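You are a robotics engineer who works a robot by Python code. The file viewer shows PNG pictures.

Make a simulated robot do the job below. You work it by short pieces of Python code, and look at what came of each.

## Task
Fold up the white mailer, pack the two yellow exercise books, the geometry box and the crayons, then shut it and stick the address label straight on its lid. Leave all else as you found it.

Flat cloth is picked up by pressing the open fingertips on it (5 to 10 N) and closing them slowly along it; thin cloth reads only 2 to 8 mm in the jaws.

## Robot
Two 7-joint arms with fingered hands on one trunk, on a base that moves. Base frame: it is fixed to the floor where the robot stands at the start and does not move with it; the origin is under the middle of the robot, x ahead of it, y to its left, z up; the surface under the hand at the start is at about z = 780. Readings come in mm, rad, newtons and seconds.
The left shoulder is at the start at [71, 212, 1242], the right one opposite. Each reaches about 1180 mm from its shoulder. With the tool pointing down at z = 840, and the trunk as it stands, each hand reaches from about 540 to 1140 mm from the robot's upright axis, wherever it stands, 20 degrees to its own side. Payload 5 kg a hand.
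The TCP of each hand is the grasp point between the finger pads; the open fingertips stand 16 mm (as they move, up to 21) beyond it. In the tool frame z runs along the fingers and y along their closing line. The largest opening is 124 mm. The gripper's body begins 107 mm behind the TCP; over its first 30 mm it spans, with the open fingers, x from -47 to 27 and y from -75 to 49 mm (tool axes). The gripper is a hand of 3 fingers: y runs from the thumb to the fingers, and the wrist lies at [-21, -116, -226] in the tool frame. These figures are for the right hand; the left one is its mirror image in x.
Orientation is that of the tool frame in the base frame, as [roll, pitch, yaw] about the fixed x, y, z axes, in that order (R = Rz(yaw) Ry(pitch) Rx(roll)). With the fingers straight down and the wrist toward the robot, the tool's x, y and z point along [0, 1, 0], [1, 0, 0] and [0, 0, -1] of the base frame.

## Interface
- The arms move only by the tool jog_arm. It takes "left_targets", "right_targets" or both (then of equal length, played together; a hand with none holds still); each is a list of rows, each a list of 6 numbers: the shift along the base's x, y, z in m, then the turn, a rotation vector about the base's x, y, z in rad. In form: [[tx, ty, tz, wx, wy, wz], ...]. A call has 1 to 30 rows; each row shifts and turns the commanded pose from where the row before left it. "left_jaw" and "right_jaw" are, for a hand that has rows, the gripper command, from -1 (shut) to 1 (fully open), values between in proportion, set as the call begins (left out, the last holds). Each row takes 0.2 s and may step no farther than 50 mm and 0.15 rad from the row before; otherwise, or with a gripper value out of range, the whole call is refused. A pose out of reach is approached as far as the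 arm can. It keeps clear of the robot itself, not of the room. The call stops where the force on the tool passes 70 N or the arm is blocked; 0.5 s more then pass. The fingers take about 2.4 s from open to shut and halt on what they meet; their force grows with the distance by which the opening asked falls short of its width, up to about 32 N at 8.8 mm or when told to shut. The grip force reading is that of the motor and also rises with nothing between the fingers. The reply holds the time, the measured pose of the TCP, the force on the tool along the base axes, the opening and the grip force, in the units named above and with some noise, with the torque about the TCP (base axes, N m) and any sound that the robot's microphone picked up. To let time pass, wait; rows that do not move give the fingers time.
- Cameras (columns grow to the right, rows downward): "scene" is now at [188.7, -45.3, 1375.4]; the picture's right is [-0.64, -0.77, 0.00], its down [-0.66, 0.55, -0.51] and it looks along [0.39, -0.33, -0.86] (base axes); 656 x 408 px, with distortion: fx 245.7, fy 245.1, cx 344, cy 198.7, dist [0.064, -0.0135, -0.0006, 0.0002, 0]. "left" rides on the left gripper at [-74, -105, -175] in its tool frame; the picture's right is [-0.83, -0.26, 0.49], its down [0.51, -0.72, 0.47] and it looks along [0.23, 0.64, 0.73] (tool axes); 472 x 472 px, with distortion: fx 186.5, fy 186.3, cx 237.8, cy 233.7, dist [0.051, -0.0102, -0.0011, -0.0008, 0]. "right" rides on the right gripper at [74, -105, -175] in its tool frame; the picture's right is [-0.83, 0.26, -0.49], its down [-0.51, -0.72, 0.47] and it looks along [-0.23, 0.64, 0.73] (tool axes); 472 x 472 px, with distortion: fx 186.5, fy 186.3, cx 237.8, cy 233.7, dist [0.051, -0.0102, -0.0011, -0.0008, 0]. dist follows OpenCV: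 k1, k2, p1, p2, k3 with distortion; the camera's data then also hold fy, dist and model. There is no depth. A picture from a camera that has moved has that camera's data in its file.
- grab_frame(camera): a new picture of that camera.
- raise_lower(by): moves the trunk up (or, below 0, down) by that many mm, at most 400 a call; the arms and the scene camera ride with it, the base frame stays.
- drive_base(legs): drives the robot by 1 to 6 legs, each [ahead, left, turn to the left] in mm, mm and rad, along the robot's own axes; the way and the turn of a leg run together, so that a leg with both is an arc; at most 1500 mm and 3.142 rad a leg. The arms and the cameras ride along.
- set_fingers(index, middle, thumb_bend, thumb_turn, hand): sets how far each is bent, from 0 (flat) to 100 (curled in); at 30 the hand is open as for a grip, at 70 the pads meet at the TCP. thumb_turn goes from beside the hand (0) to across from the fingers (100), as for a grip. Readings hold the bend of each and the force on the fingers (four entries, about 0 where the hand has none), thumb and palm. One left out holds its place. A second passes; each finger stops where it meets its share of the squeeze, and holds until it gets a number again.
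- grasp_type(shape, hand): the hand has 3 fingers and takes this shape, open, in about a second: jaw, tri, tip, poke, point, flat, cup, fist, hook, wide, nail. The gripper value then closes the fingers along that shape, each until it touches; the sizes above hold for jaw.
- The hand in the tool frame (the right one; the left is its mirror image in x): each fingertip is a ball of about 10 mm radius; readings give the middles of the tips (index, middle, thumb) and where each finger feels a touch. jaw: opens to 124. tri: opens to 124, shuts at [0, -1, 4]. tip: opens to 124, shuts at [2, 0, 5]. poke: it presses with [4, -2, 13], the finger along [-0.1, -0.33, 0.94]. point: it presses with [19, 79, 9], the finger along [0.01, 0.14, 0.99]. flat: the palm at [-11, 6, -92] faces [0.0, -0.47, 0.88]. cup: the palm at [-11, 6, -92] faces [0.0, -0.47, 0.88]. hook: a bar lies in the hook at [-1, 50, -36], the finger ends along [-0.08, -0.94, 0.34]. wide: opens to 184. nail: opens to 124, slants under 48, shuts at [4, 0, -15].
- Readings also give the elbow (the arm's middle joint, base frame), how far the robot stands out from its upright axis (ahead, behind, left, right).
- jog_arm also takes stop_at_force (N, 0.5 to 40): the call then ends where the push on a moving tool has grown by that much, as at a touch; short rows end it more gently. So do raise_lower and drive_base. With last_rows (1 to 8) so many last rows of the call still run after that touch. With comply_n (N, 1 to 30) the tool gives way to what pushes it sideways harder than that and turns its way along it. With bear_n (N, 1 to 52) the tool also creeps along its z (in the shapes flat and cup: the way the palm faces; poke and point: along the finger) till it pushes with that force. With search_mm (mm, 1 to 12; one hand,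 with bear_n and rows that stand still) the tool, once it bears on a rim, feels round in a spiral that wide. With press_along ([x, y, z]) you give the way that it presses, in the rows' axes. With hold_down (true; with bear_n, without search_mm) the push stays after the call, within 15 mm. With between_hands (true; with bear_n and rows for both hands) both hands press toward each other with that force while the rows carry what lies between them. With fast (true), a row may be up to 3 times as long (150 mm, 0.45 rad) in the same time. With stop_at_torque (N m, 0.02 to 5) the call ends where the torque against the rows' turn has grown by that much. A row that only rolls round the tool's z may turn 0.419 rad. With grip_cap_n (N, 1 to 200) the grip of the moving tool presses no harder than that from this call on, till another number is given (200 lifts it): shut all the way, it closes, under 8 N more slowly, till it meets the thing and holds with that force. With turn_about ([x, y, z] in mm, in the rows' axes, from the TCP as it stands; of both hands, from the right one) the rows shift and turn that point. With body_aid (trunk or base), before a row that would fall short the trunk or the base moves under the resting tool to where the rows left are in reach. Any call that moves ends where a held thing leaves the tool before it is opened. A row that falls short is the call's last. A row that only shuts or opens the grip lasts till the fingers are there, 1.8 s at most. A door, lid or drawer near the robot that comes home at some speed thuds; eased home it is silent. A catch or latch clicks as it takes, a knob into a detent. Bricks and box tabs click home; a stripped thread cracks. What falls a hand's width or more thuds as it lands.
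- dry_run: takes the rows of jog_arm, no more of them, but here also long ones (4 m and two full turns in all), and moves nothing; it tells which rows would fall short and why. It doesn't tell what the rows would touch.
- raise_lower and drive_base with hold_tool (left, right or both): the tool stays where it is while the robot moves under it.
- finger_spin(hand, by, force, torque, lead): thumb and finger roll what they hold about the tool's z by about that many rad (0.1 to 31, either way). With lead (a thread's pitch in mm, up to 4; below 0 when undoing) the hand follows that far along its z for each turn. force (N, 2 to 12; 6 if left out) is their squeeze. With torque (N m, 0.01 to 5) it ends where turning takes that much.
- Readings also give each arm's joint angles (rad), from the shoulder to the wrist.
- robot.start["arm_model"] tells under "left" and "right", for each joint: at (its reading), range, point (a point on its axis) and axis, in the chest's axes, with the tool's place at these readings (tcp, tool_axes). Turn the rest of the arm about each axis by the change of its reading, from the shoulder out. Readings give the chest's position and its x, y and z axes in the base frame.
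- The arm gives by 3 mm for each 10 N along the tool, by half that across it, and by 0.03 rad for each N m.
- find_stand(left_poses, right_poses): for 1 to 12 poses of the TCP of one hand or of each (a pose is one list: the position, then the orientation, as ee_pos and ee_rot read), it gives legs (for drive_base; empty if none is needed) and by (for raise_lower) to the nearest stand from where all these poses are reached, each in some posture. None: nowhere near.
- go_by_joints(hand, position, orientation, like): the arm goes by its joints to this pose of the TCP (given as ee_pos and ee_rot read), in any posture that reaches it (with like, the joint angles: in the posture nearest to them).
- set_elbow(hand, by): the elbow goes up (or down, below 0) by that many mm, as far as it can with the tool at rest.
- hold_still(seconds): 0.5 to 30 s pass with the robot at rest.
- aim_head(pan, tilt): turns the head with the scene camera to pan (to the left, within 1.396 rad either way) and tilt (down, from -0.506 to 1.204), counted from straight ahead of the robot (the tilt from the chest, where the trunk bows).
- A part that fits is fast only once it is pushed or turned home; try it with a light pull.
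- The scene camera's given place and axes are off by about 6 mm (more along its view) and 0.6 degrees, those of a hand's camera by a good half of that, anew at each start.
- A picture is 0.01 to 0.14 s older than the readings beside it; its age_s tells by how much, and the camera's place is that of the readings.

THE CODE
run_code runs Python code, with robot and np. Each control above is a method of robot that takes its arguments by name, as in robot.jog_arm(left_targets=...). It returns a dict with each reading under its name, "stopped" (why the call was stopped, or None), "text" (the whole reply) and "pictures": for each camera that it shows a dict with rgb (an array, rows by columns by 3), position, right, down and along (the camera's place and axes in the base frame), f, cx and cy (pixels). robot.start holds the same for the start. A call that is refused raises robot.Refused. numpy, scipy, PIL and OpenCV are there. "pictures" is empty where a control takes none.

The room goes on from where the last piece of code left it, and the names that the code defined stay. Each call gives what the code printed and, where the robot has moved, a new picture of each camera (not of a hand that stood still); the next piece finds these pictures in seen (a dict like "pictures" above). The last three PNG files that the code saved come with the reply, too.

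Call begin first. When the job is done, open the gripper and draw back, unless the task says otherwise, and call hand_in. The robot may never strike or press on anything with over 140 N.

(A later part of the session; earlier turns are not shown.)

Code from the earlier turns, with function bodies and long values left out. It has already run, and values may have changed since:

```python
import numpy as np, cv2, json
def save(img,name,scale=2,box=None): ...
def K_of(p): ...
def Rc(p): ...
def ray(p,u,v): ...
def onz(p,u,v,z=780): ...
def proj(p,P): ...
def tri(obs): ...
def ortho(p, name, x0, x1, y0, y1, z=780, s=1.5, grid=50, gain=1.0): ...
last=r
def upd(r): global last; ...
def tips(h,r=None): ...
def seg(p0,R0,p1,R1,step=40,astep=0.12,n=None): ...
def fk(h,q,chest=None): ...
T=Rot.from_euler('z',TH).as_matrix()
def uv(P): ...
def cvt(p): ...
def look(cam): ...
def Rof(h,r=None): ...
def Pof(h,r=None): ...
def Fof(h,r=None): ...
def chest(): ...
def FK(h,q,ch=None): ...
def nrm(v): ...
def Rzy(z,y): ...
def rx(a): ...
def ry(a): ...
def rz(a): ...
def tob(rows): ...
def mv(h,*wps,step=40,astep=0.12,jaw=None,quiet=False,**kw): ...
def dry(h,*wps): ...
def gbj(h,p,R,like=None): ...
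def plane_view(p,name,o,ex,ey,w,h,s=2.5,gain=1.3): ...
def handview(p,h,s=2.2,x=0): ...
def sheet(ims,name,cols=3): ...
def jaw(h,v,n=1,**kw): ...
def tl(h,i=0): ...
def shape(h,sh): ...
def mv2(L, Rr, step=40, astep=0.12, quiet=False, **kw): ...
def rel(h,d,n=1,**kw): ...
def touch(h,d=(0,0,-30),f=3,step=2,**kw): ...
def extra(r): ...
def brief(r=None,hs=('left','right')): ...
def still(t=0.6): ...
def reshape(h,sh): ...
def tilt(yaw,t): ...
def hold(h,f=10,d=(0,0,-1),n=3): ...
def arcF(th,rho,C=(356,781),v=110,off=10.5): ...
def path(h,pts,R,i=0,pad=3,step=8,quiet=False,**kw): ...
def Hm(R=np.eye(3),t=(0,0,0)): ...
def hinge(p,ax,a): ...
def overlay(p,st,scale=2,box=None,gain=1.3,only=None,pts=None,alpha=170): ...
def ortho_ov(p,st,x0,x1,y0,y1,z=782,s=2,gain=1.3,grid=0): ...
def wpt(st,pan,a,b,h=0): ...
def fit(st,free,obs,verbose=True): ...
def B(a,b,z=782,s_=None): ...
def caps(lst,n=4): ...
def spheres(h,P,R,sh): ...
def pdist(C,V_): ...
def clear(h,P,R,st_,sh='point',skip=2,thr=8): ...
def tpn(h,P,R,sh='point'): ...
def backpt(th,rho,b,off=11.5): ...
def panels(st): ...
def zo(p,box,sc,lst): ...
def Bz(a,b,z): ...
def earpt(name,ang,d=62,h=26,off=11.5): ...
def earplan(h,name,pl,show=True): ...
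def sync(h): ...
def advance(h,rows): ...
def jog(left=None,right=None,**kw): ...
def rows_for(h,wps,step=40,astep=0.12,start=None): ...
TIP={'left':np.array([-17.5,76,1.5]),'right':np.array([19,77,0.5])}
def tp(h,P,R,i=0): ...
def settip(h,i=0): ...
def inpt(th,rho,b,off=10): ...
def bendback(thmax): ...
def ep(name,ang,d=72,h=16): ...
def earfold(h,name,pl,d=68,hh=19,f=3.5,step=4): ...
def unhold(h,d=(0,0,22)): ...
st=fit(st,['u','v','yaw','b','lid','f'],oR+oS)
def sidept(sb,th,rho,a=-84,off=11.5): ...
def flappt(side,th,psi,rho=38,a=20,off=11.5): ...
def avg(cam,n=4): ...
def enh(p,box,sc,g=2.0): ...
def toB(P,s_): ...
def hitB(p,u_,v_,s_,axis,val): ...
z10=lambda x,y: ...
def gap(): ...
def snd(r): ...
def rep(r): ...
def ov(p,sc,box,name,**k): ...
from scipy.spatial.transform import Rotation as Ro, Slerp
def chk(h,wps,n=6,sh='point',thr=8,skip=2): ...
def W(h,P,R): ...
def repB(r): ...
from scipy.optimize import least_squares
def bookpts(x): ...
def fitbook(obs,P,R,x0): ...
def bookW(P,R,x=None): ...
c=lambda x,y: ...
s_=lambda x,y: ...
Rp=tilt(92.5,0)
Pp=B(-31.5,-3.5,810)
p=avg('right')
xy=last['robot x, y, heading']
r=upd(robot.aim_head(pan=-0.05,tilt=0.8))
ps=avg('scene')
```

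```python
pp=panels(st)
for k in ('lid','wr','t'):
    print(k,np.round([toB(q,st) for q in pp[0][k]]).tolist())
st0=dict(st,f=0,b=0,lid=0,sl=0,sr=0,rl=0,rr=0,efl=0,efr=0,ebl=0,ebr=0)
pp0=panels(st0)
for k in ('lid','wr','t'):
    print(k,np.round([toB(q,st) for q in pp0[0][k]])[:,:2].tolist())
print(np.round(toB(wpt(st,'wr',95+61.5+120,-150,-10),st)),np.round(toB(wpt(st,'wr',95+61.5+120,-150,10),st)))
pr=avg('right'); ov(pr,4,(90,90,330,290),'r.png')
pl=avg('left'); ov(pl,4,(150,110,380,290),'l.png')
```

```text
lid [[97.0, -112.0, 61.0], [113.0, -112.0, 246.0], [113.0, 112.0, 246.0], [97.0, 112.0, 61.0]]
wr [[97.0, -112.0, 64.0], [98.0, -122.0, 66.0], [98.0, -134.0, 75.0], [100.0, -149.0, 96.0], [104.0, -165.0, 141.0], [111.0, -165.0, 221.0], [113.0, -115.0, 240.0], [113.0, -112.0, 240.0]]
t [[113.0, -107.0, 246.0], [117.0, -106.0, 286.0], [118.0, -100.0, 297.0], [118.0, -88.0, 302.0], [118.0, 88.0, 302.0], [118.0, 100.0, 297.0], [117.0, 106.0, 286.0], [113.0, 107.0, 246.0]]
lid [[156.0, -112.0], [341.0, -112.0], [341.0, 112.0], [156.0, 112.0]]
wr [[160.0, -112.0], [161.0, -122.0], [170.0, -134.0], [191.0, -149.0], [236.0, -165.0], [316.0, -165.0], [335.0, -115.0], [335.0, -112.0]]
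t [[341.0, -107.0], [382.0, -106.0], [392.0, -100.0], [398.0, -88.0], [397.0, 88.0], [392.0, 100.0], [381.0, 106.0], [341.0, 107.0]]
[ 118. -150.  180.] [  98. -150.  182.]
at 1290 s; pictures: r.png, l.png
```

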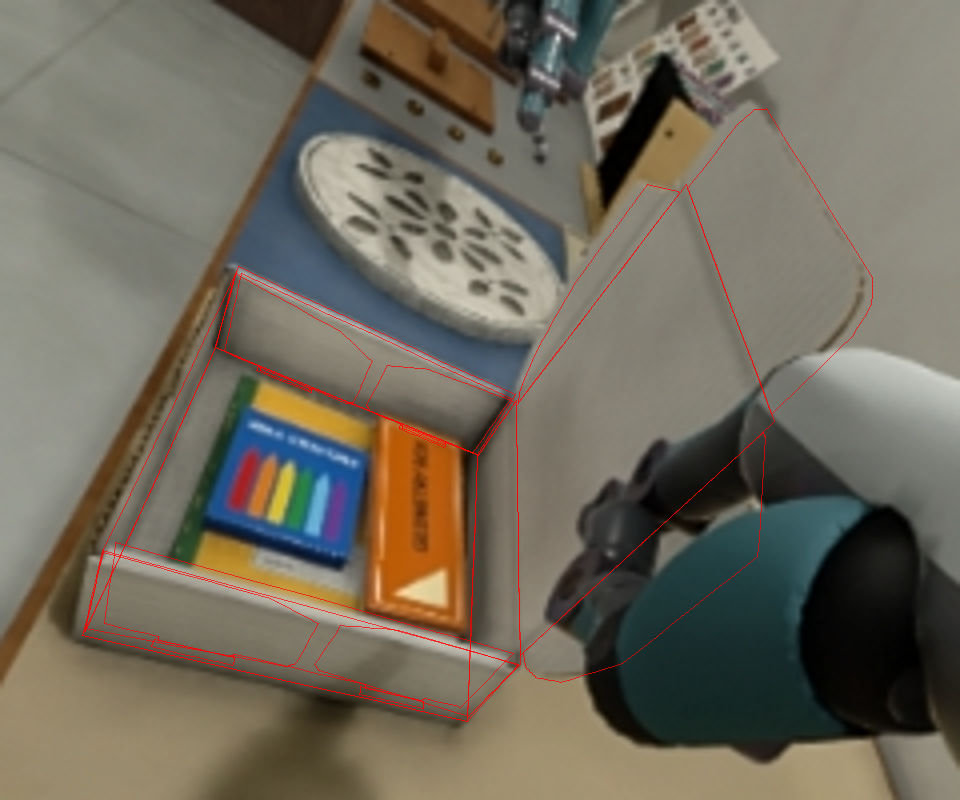

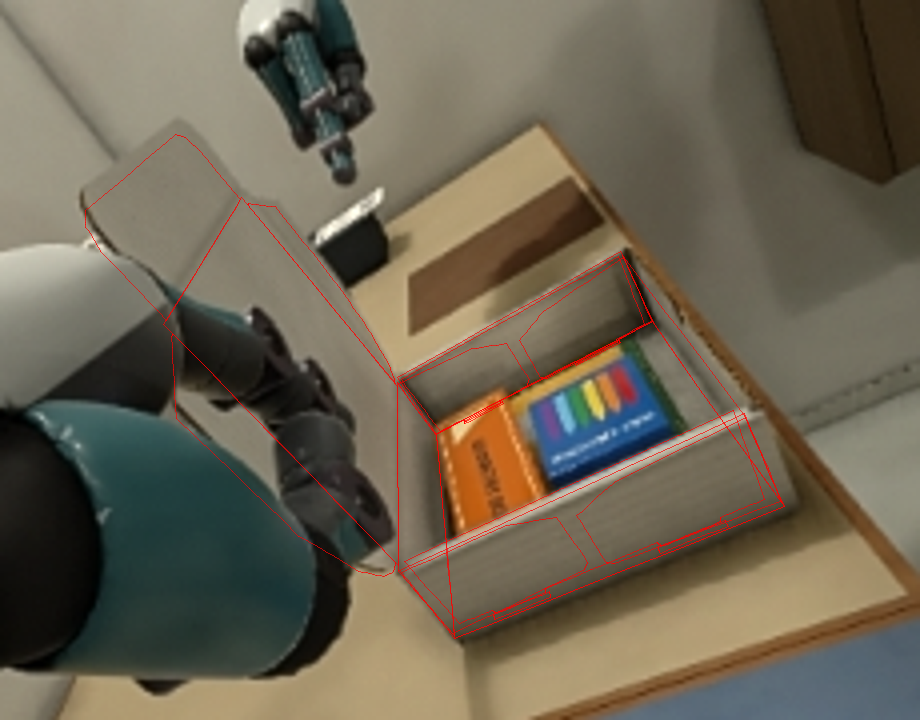

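```python
st.update(lid=-2.5)
H0=95+61.5
def wingpt(side,phi,rho=38,s=122,off=11.5):
    sg=1 if side=='l' else -1
    return wpt(dict(st,**{'w'+side:phi}),'w'+side,H0+s,sg*(112+rho),-off)
Gh=wpt(st,'t',H0+185+14,25); print(Gh)
Rh=tilt(2,6)
wl=[(np.array([470,420,1080]),tilt(-50,12)),(np.array([500,300,1135]),tilt(-10,6)),(Gh+[3,0,85],Rh),(Gh,Rh)]
dry('left',*wl)
settip('right'); print(TIP)
Rw=tilt(92,30)
wr=[W('right',(520,-30,975),tilt(85,25)),W('right',wingpt('r',0)+[18,-45,0],Rw),W('right',wingpt('r',0)+[14,0,0],Rw)]
chk('right',wr)
for phi in (0,20,45,70,90,110,130):
    P,R=W('right',wingpt('r',phi),Rw); print(phi,np.round(toB(wingpt('r',phi),st)),clear('right',P,R,dict(st,wr=phi)))
dry('right',*(wr+[W('right',wingpt('r',phi),Rw) for phi in (0,45,90,130)]))
```

```text
[ 550.319  208.92  1041.849]
left hand would fall short: row 2, 3, 4 (row 2: joint 6, 7 at its end (1 is at the shoulder); short by 64.0 mm and 0.332 rad; another posture of the arm reaches the last pose; with body_aid the robot looks for a place from which the rows are in reach)
{'left': array([-19.3,  76.8,   0. ]), 'right': array([17.7, 71. ,  3. ])}
0 [ 118. -150.  182.] {'wr': (-4, 3)}
20 [ 105. -152.  183.] {'wr': (-1, 2)}
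45 [  88. -147.  185.] {'wr': (2, 2)}
70 [  75. -136.  186.] {'wr': (4, 2)}
90 [  69. -124.  186.] {'wr': (5, 2)}
110 [  67. -110.  186.] {'wr': (6, 2)}
130 [ 70. -96. 186.] {'wr': (5, 2)}
every row is in reach
at 1290 s; pictures: scene
```

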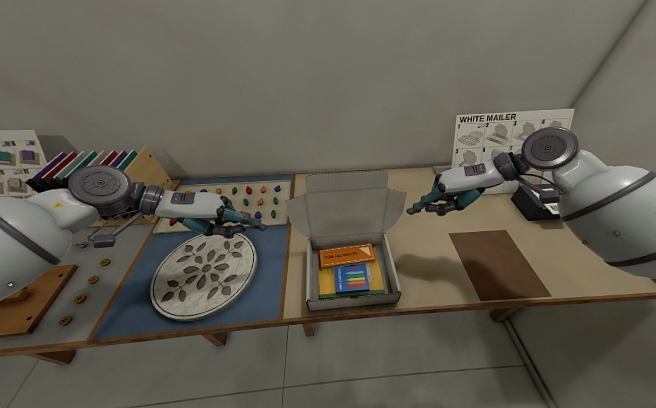

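```python
ch=chest(); print(type(ch),[np.shape(x) for x in ch])
q=np.array(last['left_joint angles'])
o=FK('left',q,ch); print([np.round(x,1) if np.ndim(x)<2 or np.shape(x)[0]<9 else np.shape(x) for x in o])
print(Pof('left'),last['trunk travel left (down, up)'])
```

```text
<class 'tuple'> [(3,), (3, 3)]
[array([472.7, 473.5, 959.1]), array([[ 1. ,  0.2,  0.1],
       [ 0.2, -0.9, -0.3],
       [-0. ,  0.3, -0.9]]), array([[ -52.6,  346.8, 1319.5],
       [ -52.8,  430.6, 1319.5],
       [ -26. ,  564.3, 1274.5],
       [  70.5,  867.4, 1164. ],
       [ 207.5,  820.9, 1144.9],
       [ 461.2,  660.9, 1130.7],
       [ 469.2,  615.4, 1100.9]]), array([[ 0. , -1. ,  0. ],
       [ 0.9,  0. ,  0.5],
       [-0.2, -0.9,  0.3],
       [-0.2, -0.3, -0.9],
       [-0.8,  0.5,  0. ],
       [ 0.3,  0.6, -0.8],
       [-0.1,  0.8,  0.5]])]
[472.983 473.772 961.1  ] [-506.0, 58.0]
at 1290 s; pictures: none, as the robot has not moved
```

```python
def ik(h,P,R,q0,ch=None,w=0.02):
    ch=chest() if ch is None else ch
    rg=np.array(robot.start['arm_model'][h]['range'])
    q0=np.clip(np.array(q0,float),rg[:,0]+0.03,rg[:,1]-0.03)
    def res(q):
        o=FK(h,q,ch)
        return np.r_[(o[0]-P)/100,Ro.from_matrix(o[1]@R.T).as_rotvec()*3,w*(q-q0)]
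    s=least_squares(res,q0,bounds=(rg[:,0]+0.02,rg[:,1]-0.02))
    o=FK(h,s.x,ch)
    return s.x,np.linalg.norm(o[0]-P),np.degrees(np.linalg.norm(s.fun[3:6])/3),o[2][3]
ch=chest(); chU=(ch[0]+[0,0,55],ch[1])
for c_,nm in ((ch,'now'),(chU,'up')):
  for P_,R_ in ((np.array([440,330,1100]),tilt(-10,15)),(Gh+[3,0,75],Rh),(Gh,Rh)):
    for q0 in ([1.0,0.8,-0.3,1.6,0.7,-1.4,0.2],[1.6,1.2,-0.8,1.6,0.9,-1.2,0.2]):
        q,e,ea,el=ik('left',P_,R_,q0,c_); print(nm,np.round(P_),np.round(q,2),round(e,1),round(ea,1),np.round(el))
```

```text
now [ 440  330 1100] [ 0.89  0.59 -0.51  2.49  0.44 -1.8   0.73] 20.9 2.5 [191. 681. 991.]
now [ 440  330 1100] [ 1.27  0.9  -0.97  2.49  0.6  -1.58  1.12] 20.9 2.5 [ 219.  788. 1149.]
now [ 553.  209. 1117.] [ 1.23  0.33 -0.81  2.13  0.36 -1.99  0.98] 0.0 0.0 [ 325.  562. 1055.]
now [ 553.  209. 1117.] [ 1.42  0.46 -1.03  2.13  0.55 -1.88  1.21] 0.0 0.0 [ 348.  618. 1135.]
now [ 550.  209. 1042.] [ 0.99  0.25 -0.71  2.13  0.12 -1.91  0.8 ] 0.0 0.0 [257. 525. 966.]
now [ 550.  209. 1042.] [ 1.29  0.48 -1.06  2.13  0.42 -1.81  1.19] 0.0 0.0 [ 317.  623. 1083.]
up [ 440  330 1100] [ 0.72  0.59 -0.51  2.49  0.31 -1.67  0.68] 15.3 1.5 [ 131.  681. 1009.]
up [ 440  330 1100] [ 1.11  0.91 -0.98  2.49  0.42 -1.51  1.1 ] 15.3 1.5 [ 186.  790. 1164.]
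up [ 553.  209. 1117.] [ 1.02  0.24 -0.71  2.12  0.14 -1.94  0.8 ] 0.0 0.0 [ 271.  522. 1032.]
up [ 553.  209. 1117.] [ 1.32  0.47 -1.05  2.12  0.45 -1.82  1.19] 0.0 0.0 [ 327.  622. 1152.]
up [ 550.  209. 1042.] [ 0.89  0.26 -0.73  2.1   0.05 -1.81  0.8 ] 0.0 0.0 [222. 531. 994.]
up [ 550.  209. 1042.] [ 1.2   0.48 -1.08  2.1   0.33 -1.73  1.18] 0.0 0.0 [ 293.  626. 1105.]
at 1290 s; pictures: none, as the robot has not moved
```

```python
r=upd(robot.raise_lower(by=50)); sync('left'); sync('right')
r=mv('left',(np.array([470,570,1060]),tilt(-60,20)),step=25,stop_at_force=8)
q,e,ea,el=ik('left',np.array([490,560,1080]),tilt(-25,20),[1.0,0.8,-0.3,1.9,0.8,-1.3,0.2]); print(np.round(q,2),e,ea,el)
r=gbj('left',np.array([490,560,1080]),tilt(-25,20),like=[float(x) for x in q]); sync('left')
r=shape('left','jaw'); r=jaw('left',-0.3,n=2); brief()
Rh=tilt(2,18)
wl=[(np.array([520,400,1125]),tilt(-10,18)),(Gh+[3,0,80],Rh),(Gh,Rh)]
dry('left',*wl)
```

```text
L P [ 469.1  568.7 1059. ] z [ 0.16 -0.29 -0.94] y [ 0.47 -0.82  0.34] F [-0.9 -0.5 -0.7] w 119.1 ff [0.0, 0.0, 0.0, 0.0] elb [ -14.  897. 1298.] q [ 0.7  1.4 -0.8  1.9 -1.   0.7  2.1] 
    tips [[489.5, 497.2, 1085.4], [465.9, 603.6, 1120.7], [461.4, 536.7, 1101.1]] 
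[ 0.19  0.79  0.16  2.18  1.01 -1.13 -0.05] 0.01895848519391494 0.003281095132765982 [ -40.507  773.878 1039.495]
L P [ 489.4  560.4 1078.7] z [ 0.31 -0.15 -0.94] y [ 0.85 -0.4   0.35] F [ 0.3  0.3 -0.1] w 119.1 ff [0.1, 0.0, 0.1, 0.0] elb [ -55.  831. 1116.] q [ 0.1  1.   0.   2.2  1.  -0.9  0.1] 
    tips [[547.1, 513.8, 1105.7], [466.1, 587.1, 1140.2], [501.2, 529.9, 1121.0]] 
L P [ 489.7  560.4 1078.7] z [ 0.31 -0.15 -0.94] y [ 0.85 -0.39  0.34] F [-0.2  0.   0. ] w 43.9 ff [0.0, 0.1, 0.0, 0.0] elb [ -55.  831. 1116.] q [ 0.2  1.   0.   2.2  1.  -0.9  0.1] 
    tips [[513.9, 540.4, 1084.8], [524.3, 560.6, 1083.9], [462.6, 572.3, 1063.5]] 
R P [ 496.4  -57.3 1031.9] z [ 0.04  0.16 -0.99] y [0.25 0.95 0.17] F [-0.  -0.1  0.2] w 0.0 ff [0.1, 0.1, 0.0, 0.0] elb [  80. -364. 1115.] q [ 0.6  0.9 -0.4  1.8  1.6 -1.3 -0.8] 
    tips [[497.3, 15.4, 1040.9], [504.9, -79.6, 1099.0], [482.5, -20.9, 1070.2]] 
every row is in reach
at 1303 s; pictures: scene, right, left
```

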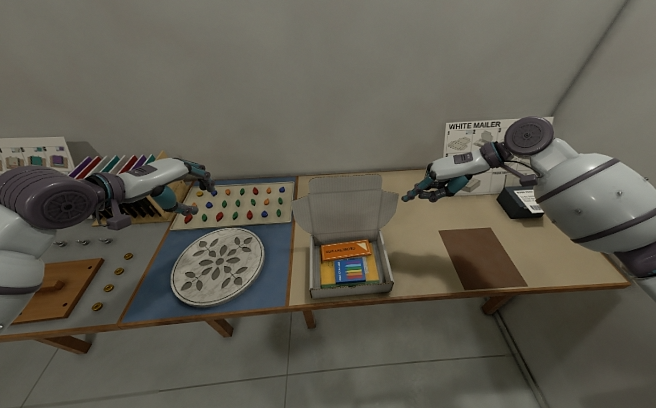

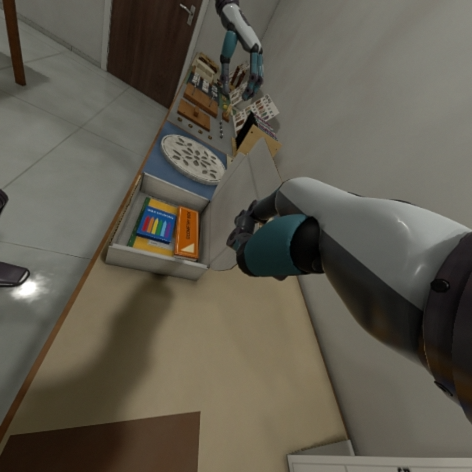

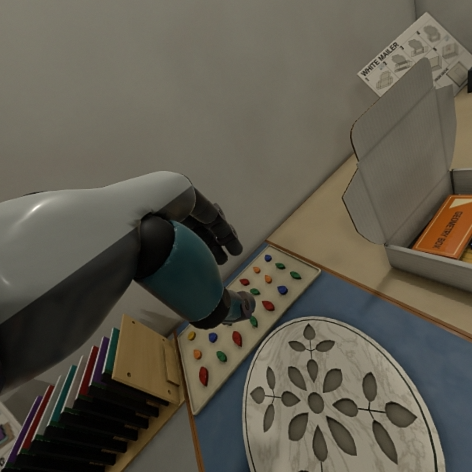

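```python
r=mv('left',wl[0],wl[1],step=25,stop_at_force=5); still(0.5); sync('left')
if not r['stopped']:
    r=mv('left',wl[2],step=8,stop_at_force=2.5)
settip('right'); print(TIP['right'])
wr=[W('right',(520,-30,975),tilt(85,25)),W('right',wingpt('r',0)+[22,-45,0],Rw)]
r=mv('right',*wr,step=15,stop_at_force=4)
pr=avg('right'); ov(pr,3,(90,40,400,320),'r.png')
```

```text
L P [ 554.1  208.6 1124.4] z [ 0.3   0.01 -0.95] y [0.95 0.04 0.3 ] F [ 0.1 -0.1  1. ] w 44.1 ff [0.1, 0.0, 0.1, 0.1] elb [ 222.  528. 1018.] q [ 0.8  0.2 -0.7  2.1 -0.  -1.8  0.8] 
    tips [[585.0, 201.9, 1129.1], [585.1, 224.6, 1128.3], [524.0, 207.0, 1110.4]] 
L P [ 549.9  208.2 1040.3] z [ 0.31  0.01 -0.95] y [0.95 0.03 0.31] F [-0.  -0.8  0.4] w 44.1 ff [0.0, 0.0, 0.0, 0.0] elb [176. 549. 990.] q [ 0.7  0.3 -0.8  2.1 -0.1 -1.6  0.8] 
    tips [[580.7, 201.3, 1045.2], [580.8, 224.1, 1044.5], [519.8, 206.7, 1026.1]] 
[17.7 71.   3. ]
R P [601.4 -72.2 931.5] z [-0.02  0.5  -0.87] y [-0.03  0.87  0.5 ] F [-0.7 -0.2 -0.3] w 0.0 ff [0.0, 0.0, 0.0, 0.1] elb [ 191. -255. 1080.] q [ 0.8  0.6 -0.4  1.   1.9 -1.6 -1.6] 
    tips [[581.6, -10.0, 964.5], [616.9, -113.2, 987.6], [578.3, -56.7, 978.5]]
at 1330 s; pictures: scene, right, left, r.png
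```

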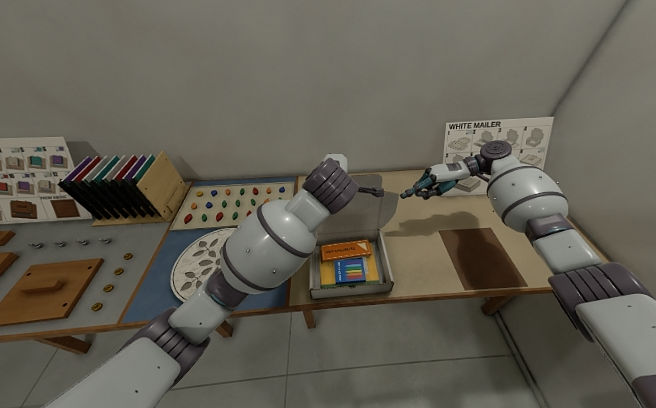

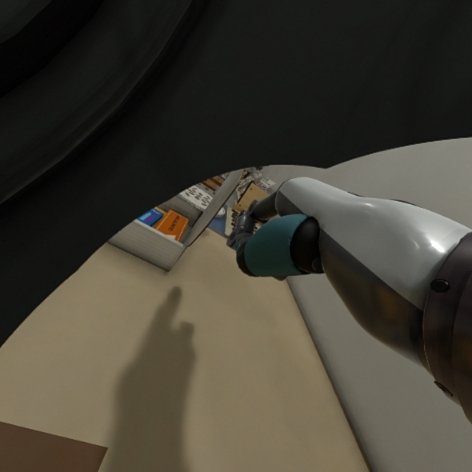

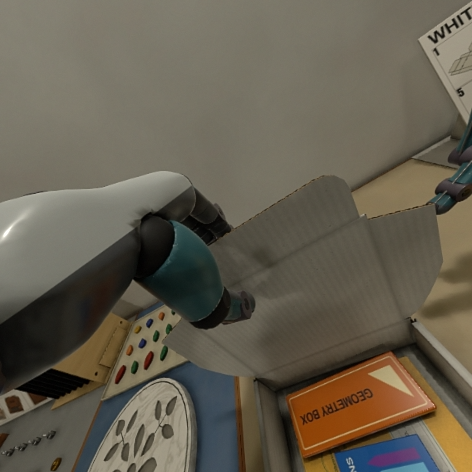

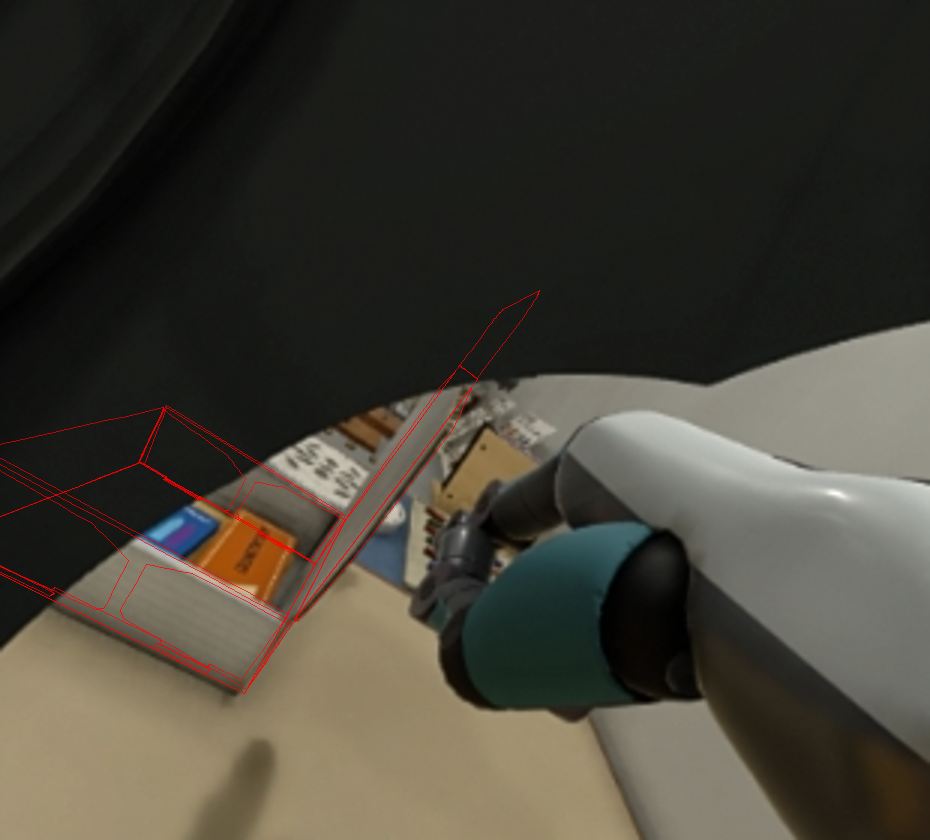

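```python
r=jaw('left',-1,n=4,grip_cap_n=8); still(0.8); brief(hs=('left',))
sync('right')
r=path('right',[wingpt('r',0)+[14,0,0]],Rw,step=6,stop_at_force=3,quiet=True); print(r['stopped'])
def repW(r,h):
    o='left' if h=='right' else 'right'
    print(np.round(toB(np.array(tips(h)[0]),st)),'F',np.round(Fof(h),1),'hold',np.round(Fof(o),1),r['stopped'],r.get(h+'_touch'),snd(r))
for grp in ((0,15,30),(45,60),(75,90)):
    r=path('right',[wingpt('r',p_) for p_ in grp],Rw,step=4,stop_at_force=7,quiet=True); repW(r,'right')
    if r['stopped']: break
pl=avg('left'); save(pl['rgb'],'l.png',3,box=(172,130,472,430))
ps=avg('scene'); st['wr']=90; ov(ps,5,(270,130,470,310),'s.png')
```

```text
L P [ 550.8  208.8 1039.6] z [ 0.31  0.01 -0.95] y [0.95 0.03 0.31] F [-0.6 -0.4  0.2] w 0.0 ff [4.0, 4.1, 8.6, 0.0] elb [176. 549. 990.] q [ 0.7  0.3 -0.8  2.1 -0.1 -1.6  0.8] 
    tips [[560.9, 201.5, 1038.4], [561.0, 224.5, 1036.9], [542.3, 209.3, 1032.7]] touch [[553.5, 201.0, 1038.2], [553.3, 223.9, 1037.2], [550.0, 207.7, 1031.6]]
None
[  96. -146.  191.] F [ 1.  -0.4  0.2] hold [-1.6 -0.1  0.1] None [[28.9, 75.7, -19.5], None, None] []
[  78. -137.  191.] F [ 1.3 -0.7 -1.4] hold [-2.2 -0.1 -0.2] None [[27.4, 82.0, 3.3], None, None] []
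[  68. -120.  192.] F [ 2.  -1.9 -1. ] hold [-2.5  0.8  0.1] None [[26.8, 84.0, 6.5], None, None] []
at 1343 s; pictures: scene, right, left, l.png, s.png
```

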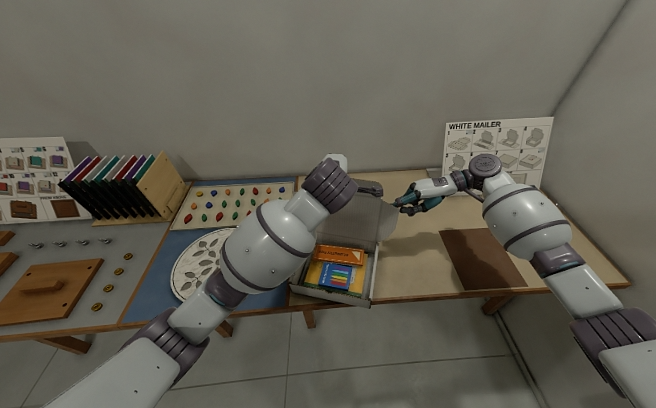

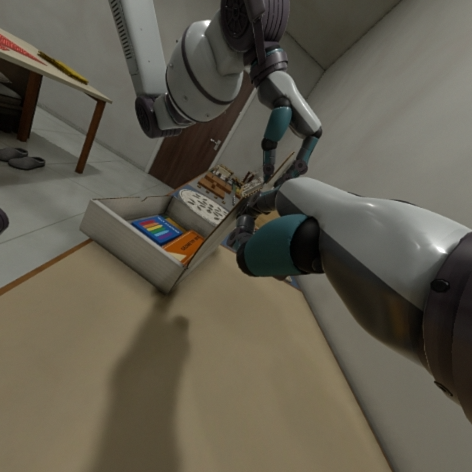

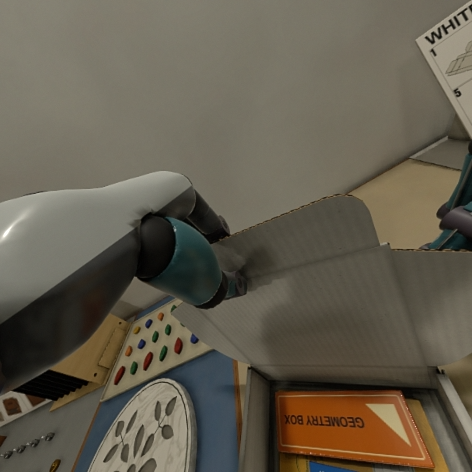

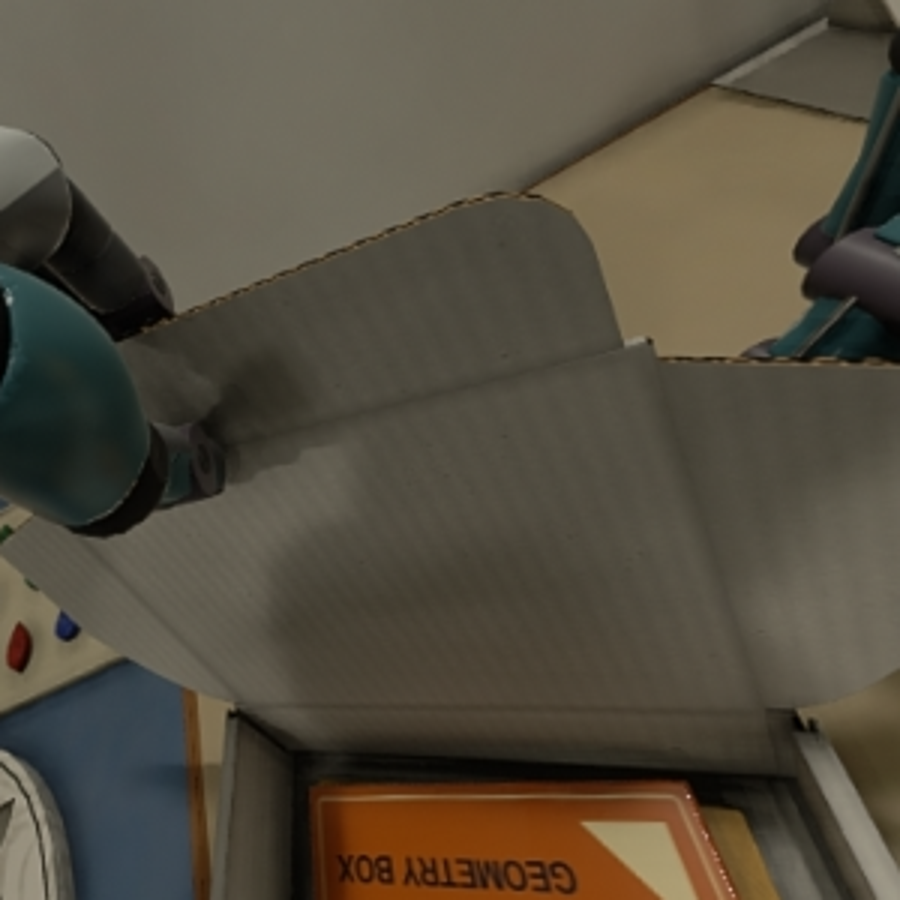

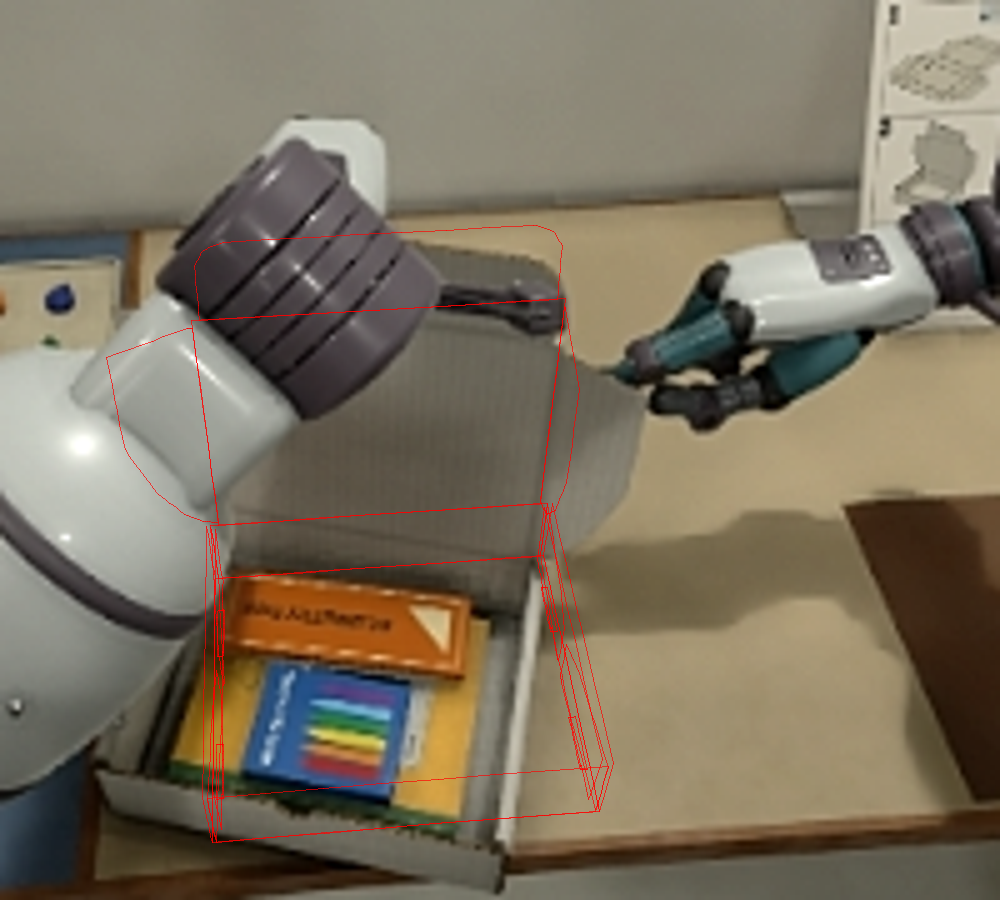

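```python
t0=np.array(tips('right')[0])
r=path('right',[t0+[14,-10,0],t0+[25,-70,0]],Rw,step=6,stop_at_force=4); brief()
ps=avg('scene'); save(ps['rgb'],'s.png',6,box=(270,160,430,320))
pr=avg('right'); save(pr['rgb'],'r.png',4,box=(60,120,310,320))
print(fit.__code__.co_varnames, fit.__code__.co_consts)
```

```text
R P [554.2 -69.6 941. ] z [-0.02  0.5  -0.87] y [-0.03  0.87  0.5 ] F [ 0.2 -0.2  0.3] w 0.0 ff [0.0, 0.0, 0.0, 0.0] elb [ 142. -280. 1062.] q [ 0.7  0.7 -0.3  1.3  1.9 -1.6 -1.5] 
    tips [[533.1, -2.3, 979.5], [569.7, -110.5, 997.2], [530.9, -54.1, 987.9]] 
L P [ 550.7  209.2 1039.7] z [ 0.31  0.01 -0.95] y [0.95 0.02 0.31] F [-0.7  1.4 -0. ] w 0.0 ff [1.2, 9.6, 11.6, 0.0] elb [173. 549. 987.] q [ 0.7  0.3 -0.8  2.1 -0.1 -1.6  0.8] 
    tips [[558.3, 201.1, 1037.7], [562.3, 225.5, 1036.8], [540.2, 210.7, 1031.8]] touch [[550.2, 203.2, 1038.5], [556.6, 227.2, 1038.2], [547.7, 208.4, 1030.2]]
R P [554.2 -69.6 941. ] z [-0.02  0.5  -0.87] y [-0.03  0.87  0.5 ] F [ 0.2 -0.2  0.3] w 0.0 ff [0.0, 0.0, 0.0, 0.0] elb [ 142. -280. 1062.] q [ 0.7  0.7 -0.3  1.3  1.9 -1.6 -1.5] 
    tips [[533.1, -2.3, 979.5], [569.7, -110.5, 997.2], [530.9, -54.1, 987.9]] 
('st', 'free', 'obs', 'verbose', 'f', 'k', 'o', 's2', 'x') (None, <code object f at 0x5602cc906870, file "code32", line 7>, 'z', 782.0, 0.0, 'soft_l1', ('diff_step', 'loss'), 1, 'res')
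at 1347 s; pictures: scene, right, s.png, r.png
```

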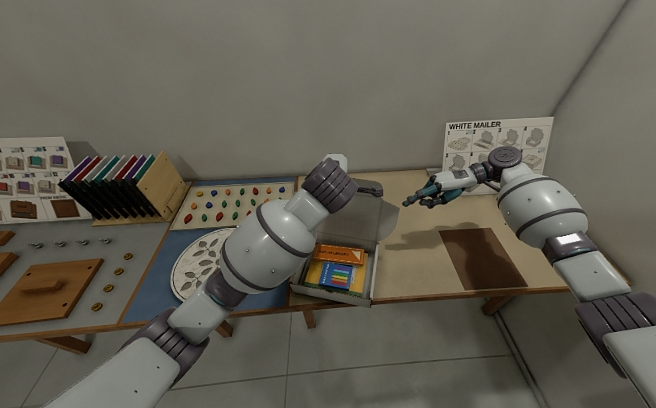

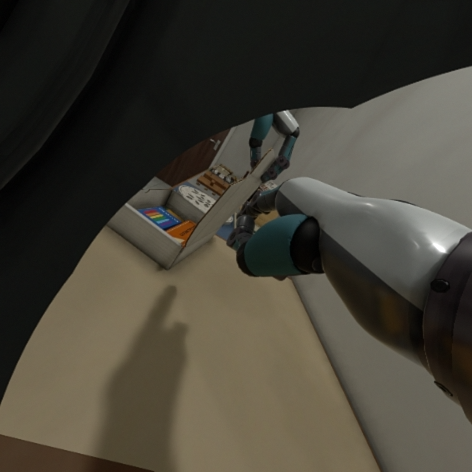

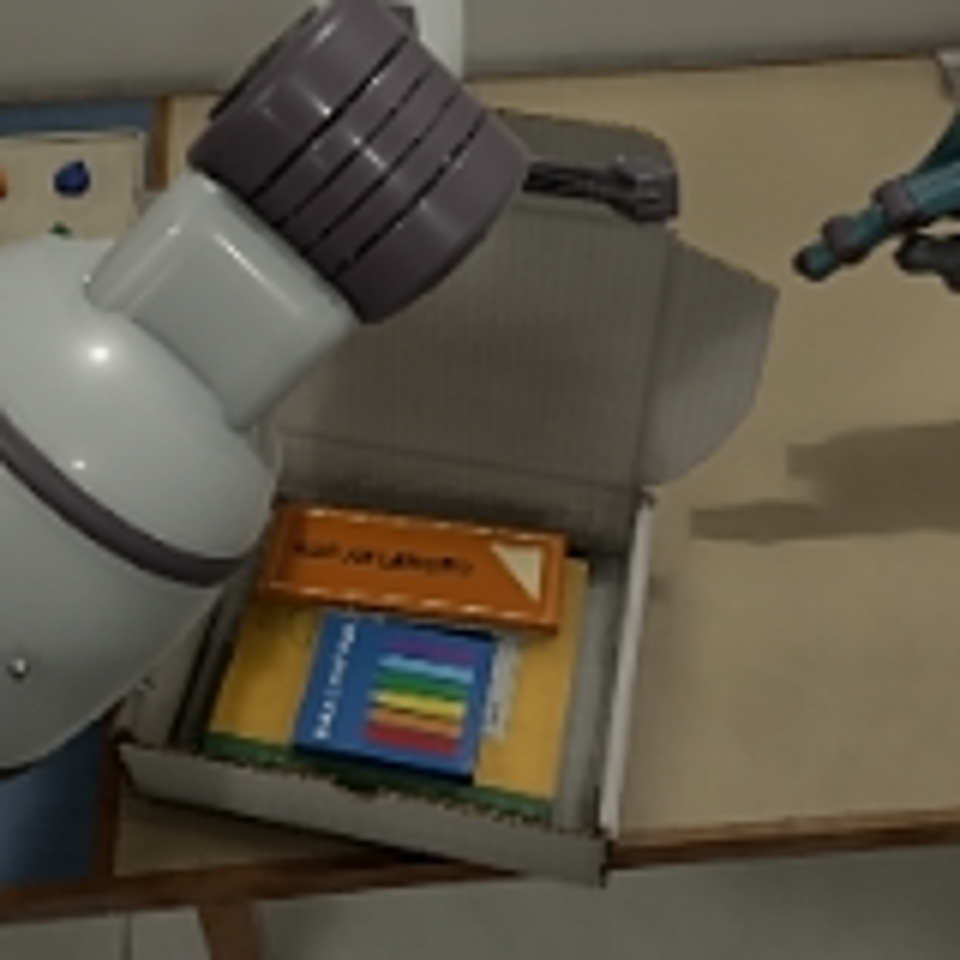

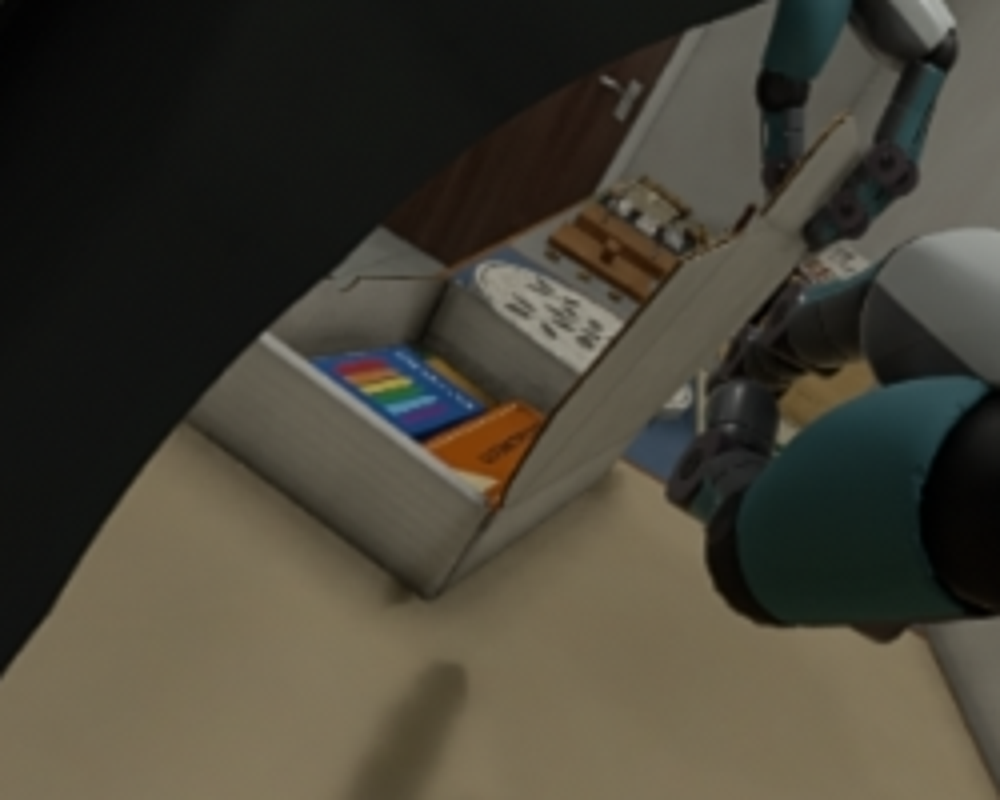

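```python
def fit2(free,obs,s0=None):
    s0=dict(st if s0 is None else s0)
    def res(x):
        s=dict(s0,**dict(zip(free,x))); o=[]
        for pic,(px,py),pan,a,b in obs:
            q=np.array(proj(pic,wpt(s,pan,a,b,0))).ravel()[:2]; o+=[q[0]-px,q[1]-py]
        return np.array(o)
    x0=np.array([float(s0.get(k,0)) for k in free])
    s=least_squares(res,x0,x_scale=1.0,diff_step=None)
    out=dict(zip(free,np.round(s.x,1).tolist())); print(out,np.round(s.fun,1)); return out
def cr(box,sc): return lambda x,y:(box[0]+x/sc-0.5,box[1]+y/sc-0.5)
S=cr((270,160),6); C=cr((60,120),4)
obs=[(ps,S(606,838),'f',-156.5,-122),(ps,S(120,738),'f',-156.5,122),(ps,S(602,885),'base',-95,-122),(ps,S(648,492),'b',156.5,-120),(ps,S(779,291),'wr',316,-165),(pr,C(430,597),'base',95,-123),(pr,C(682,260),'wr',316,-165)]
st.update(wr=5,yaw=-12)
st.update(fit2(['u','v','yaw','lid','wr'],obs))
ov(ps,6,(270,160,430,320),'s.png'); ov(pr,4,(60,120,310,320),'r.png')
```

```text
{'u': 424.3, 'v': 218.8, 'yaw': -14.9, 'lid': -9.2, 'wr': 13.0} [ 0.5  0.7 -0.9 -0.2 -0.4  1.4  0.5  1.4 -0.2  1.3  1.6  1.8  0.5  0.1]
at 1347 s; pictures: s.png, r.png
```

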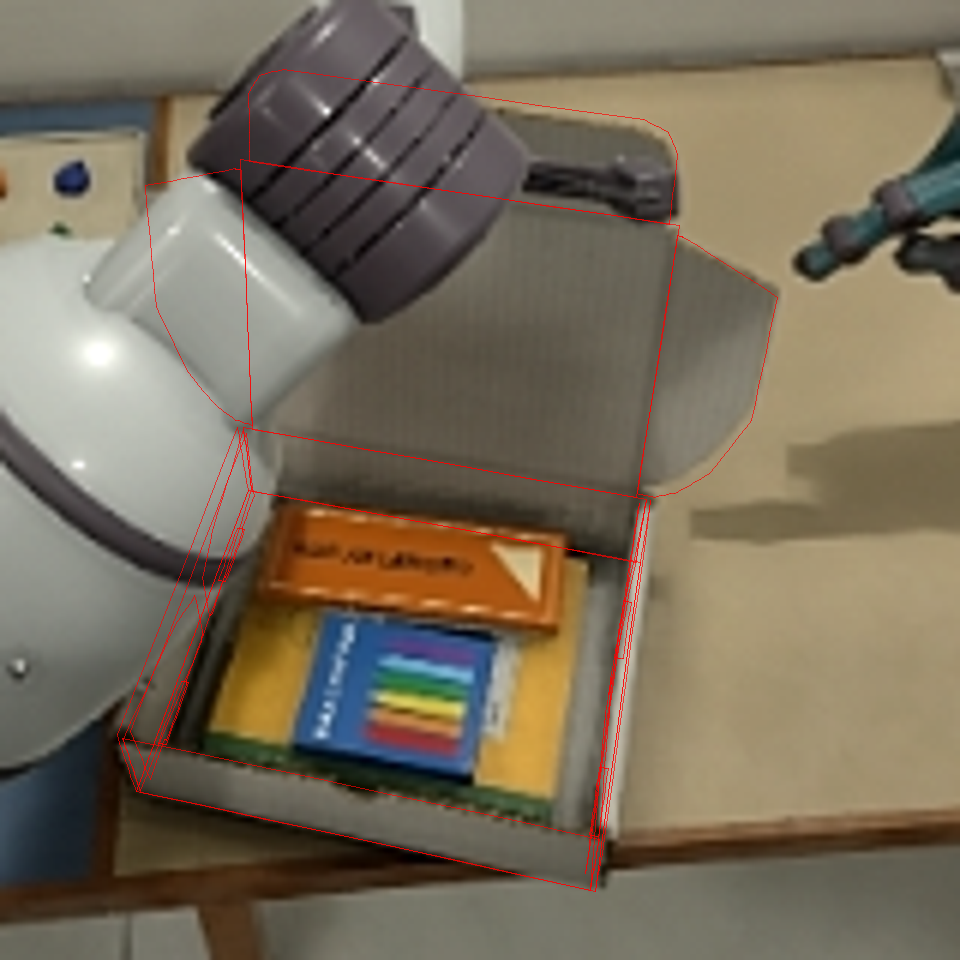

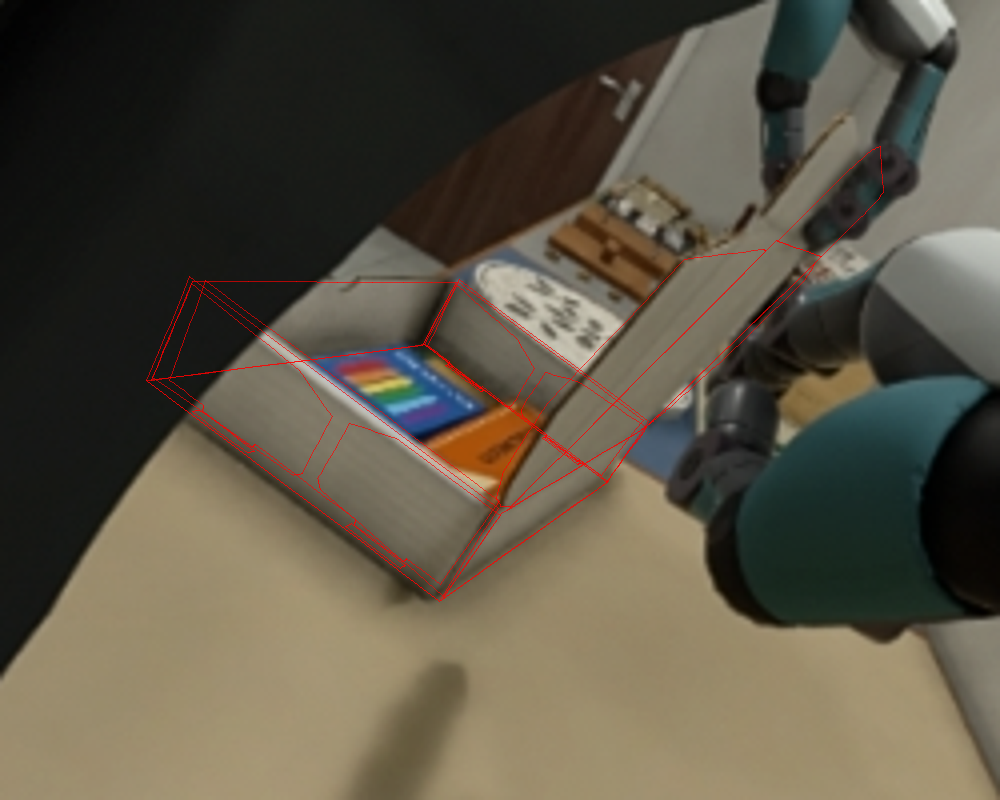

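```python
st.update(t=14)
sync('right'); settip('right'); print(TIP['right'])
Rk=tilt(65,-5)
pin=Pof('left')[:2]
wr=[W('right',(440,20,960),tilt(75,10)),W('right',B(-50,-92,890),Rk),W('right',B(-50,-92,830),Rk)]
chk('right',wr,thr=6); dry('right',*wr)
r=mv('right',*wr[:2],step=20,stop_at_force=4,quiet=True); print(r['stopped'])
r=mv('right',wr[2],step=8,stop_at_force=3)
p0=B(-50,-101,830)
def rotp(p,deg):
    q=p.copy(); q[:2]=pin+(rz(deg)[:2,:2]@(p[:2]-pin)); return q
if not r['stopped']:
    r=path('right',[rotp(p0,d_) for d_ in (0,4,8,12,15)],Rk,step=4,stop_at_force=6); print(r.get('right_touch'))
ps=avg('scene'); save(ps['rgb'],'s.png',6,box=(270,160,430,320))
```

```text
[18.7 78.1  0.7]
right [336.  64. 848.] {'rr': (3, 3)}
right [336.  64. 838.] {'efr': (3, 3), 'rr': (0, 3)}
every row is in reach
None
R P [339.   64.5 838.6] z [-0.03 -0.07 -1.  ] y [ 0.42  0.9  -0.08] F [0.2 0.6 1. ] w 0.0 ff [0.0, 0.0, 0.0, 0.0] elb [ -10. -331. 1040.] q [ 0.3  0.8 -0.6  2.1  1.  -1.2 -0.4] 
    tips [[355.0, 142.9, 831.6], [350.4, 56.8, 908.4], [335.2, 110.5, 867.8]] 
R P [360.8   6.7 837.6] z [-0.03 -0.08 -1.  ] y [ 0.42  0.9  -0.09] F [0.9 2.5 0.4] w 119.2 ff [2.2, 0.0, 0.0, 0.0] elb [ -14. -356. 1066.] q [ 0.3  0.9 -0.5  2.1  1.1 -1.1 -0.5] 
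    tips [[376.0, 84.0, 831.2], [372.0, -0.6, 907.5], [356.9, 52.9, 866.5]] touch [[375.5, 76.2, 839.1], None, None]
[[16.0, 68.8, -7.5], None, None]
at 1366 s; pictures: scene, right, s.png
```

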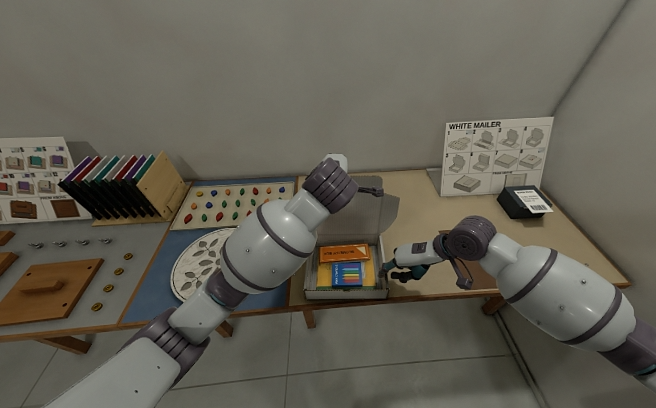

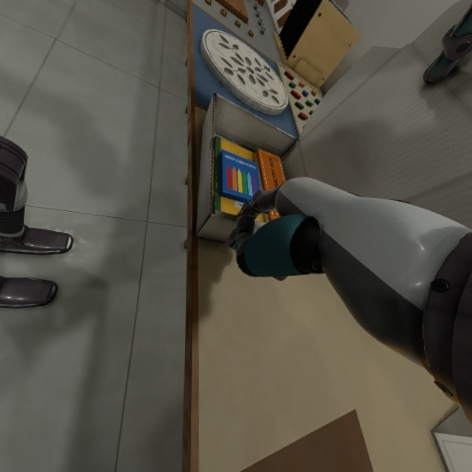

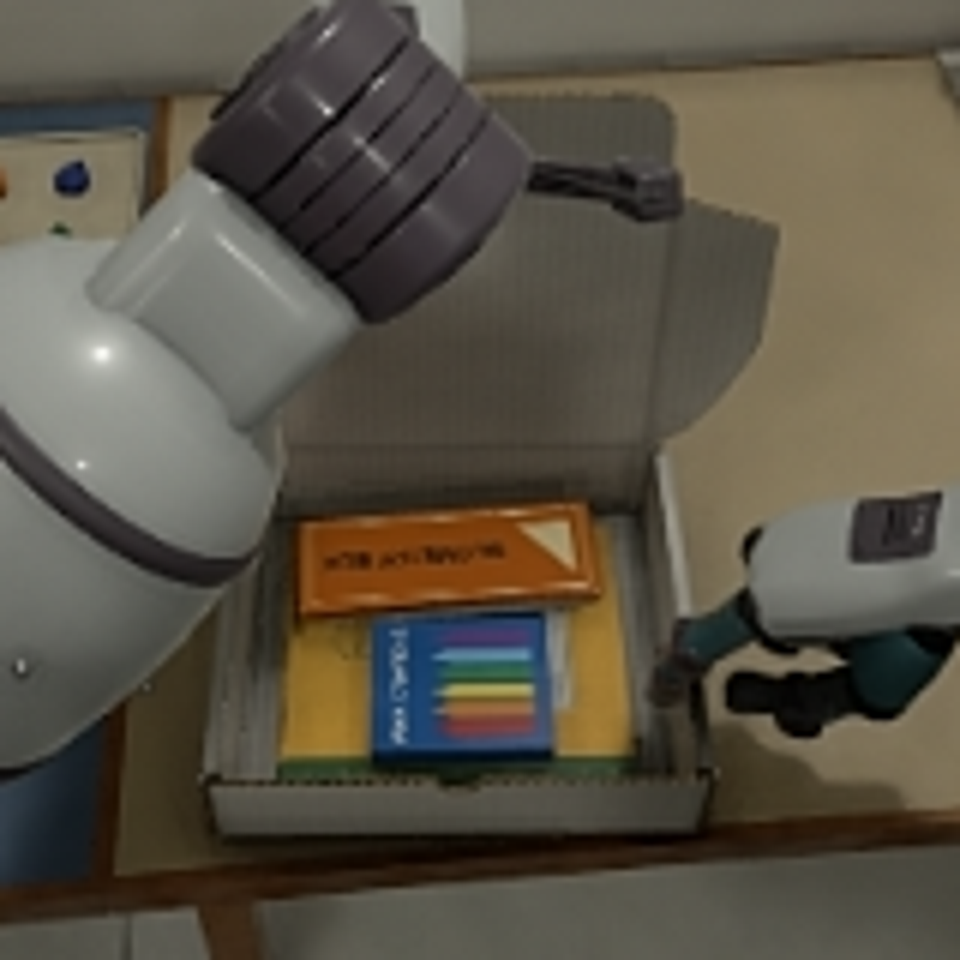

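```python
r=path('right',[rotp(p0,18.3)],Rk,step=3,stop_at_force=6,quiet=True)
t0=np.array(tips('right')[0]); sync('right')
r=path('right',[t0+[0,7,4],t0+[0,7,50],np.array([430,10,940]),np.array([480,-30,965])],[Rk,Rk,tilt(72,8),tilt(78,18)],step=12,stop_at_force=4)
ps=avg('scene'); save(ps['rgb'],'s.png',6,box=(270,160,430,320))
pr=avg('right'); save(pr['rgb'],'r.png',4,box=(80,70,330,320))
```

```text
R P [ 482.4 -107.2  940.6] z [ 0.06  0.3  -0.95] y [0.2  0.93 0.31] F [-0.  -0.3 -0.2] w 119.2 ff [0.1, 0.1, 0.0, 0.0] elb [  29. -364. 1088.] q [ 0.4  0.9 -0.3  1.7  1.8 -1.3 -1.2] 
    tips [[478.9, -31.9, 964.6], [489.9, -138.3, 1004.2], [465.4, -77.3, 983.0]]
at 1377 s; pictures: scene, right, s.png, r.png
```

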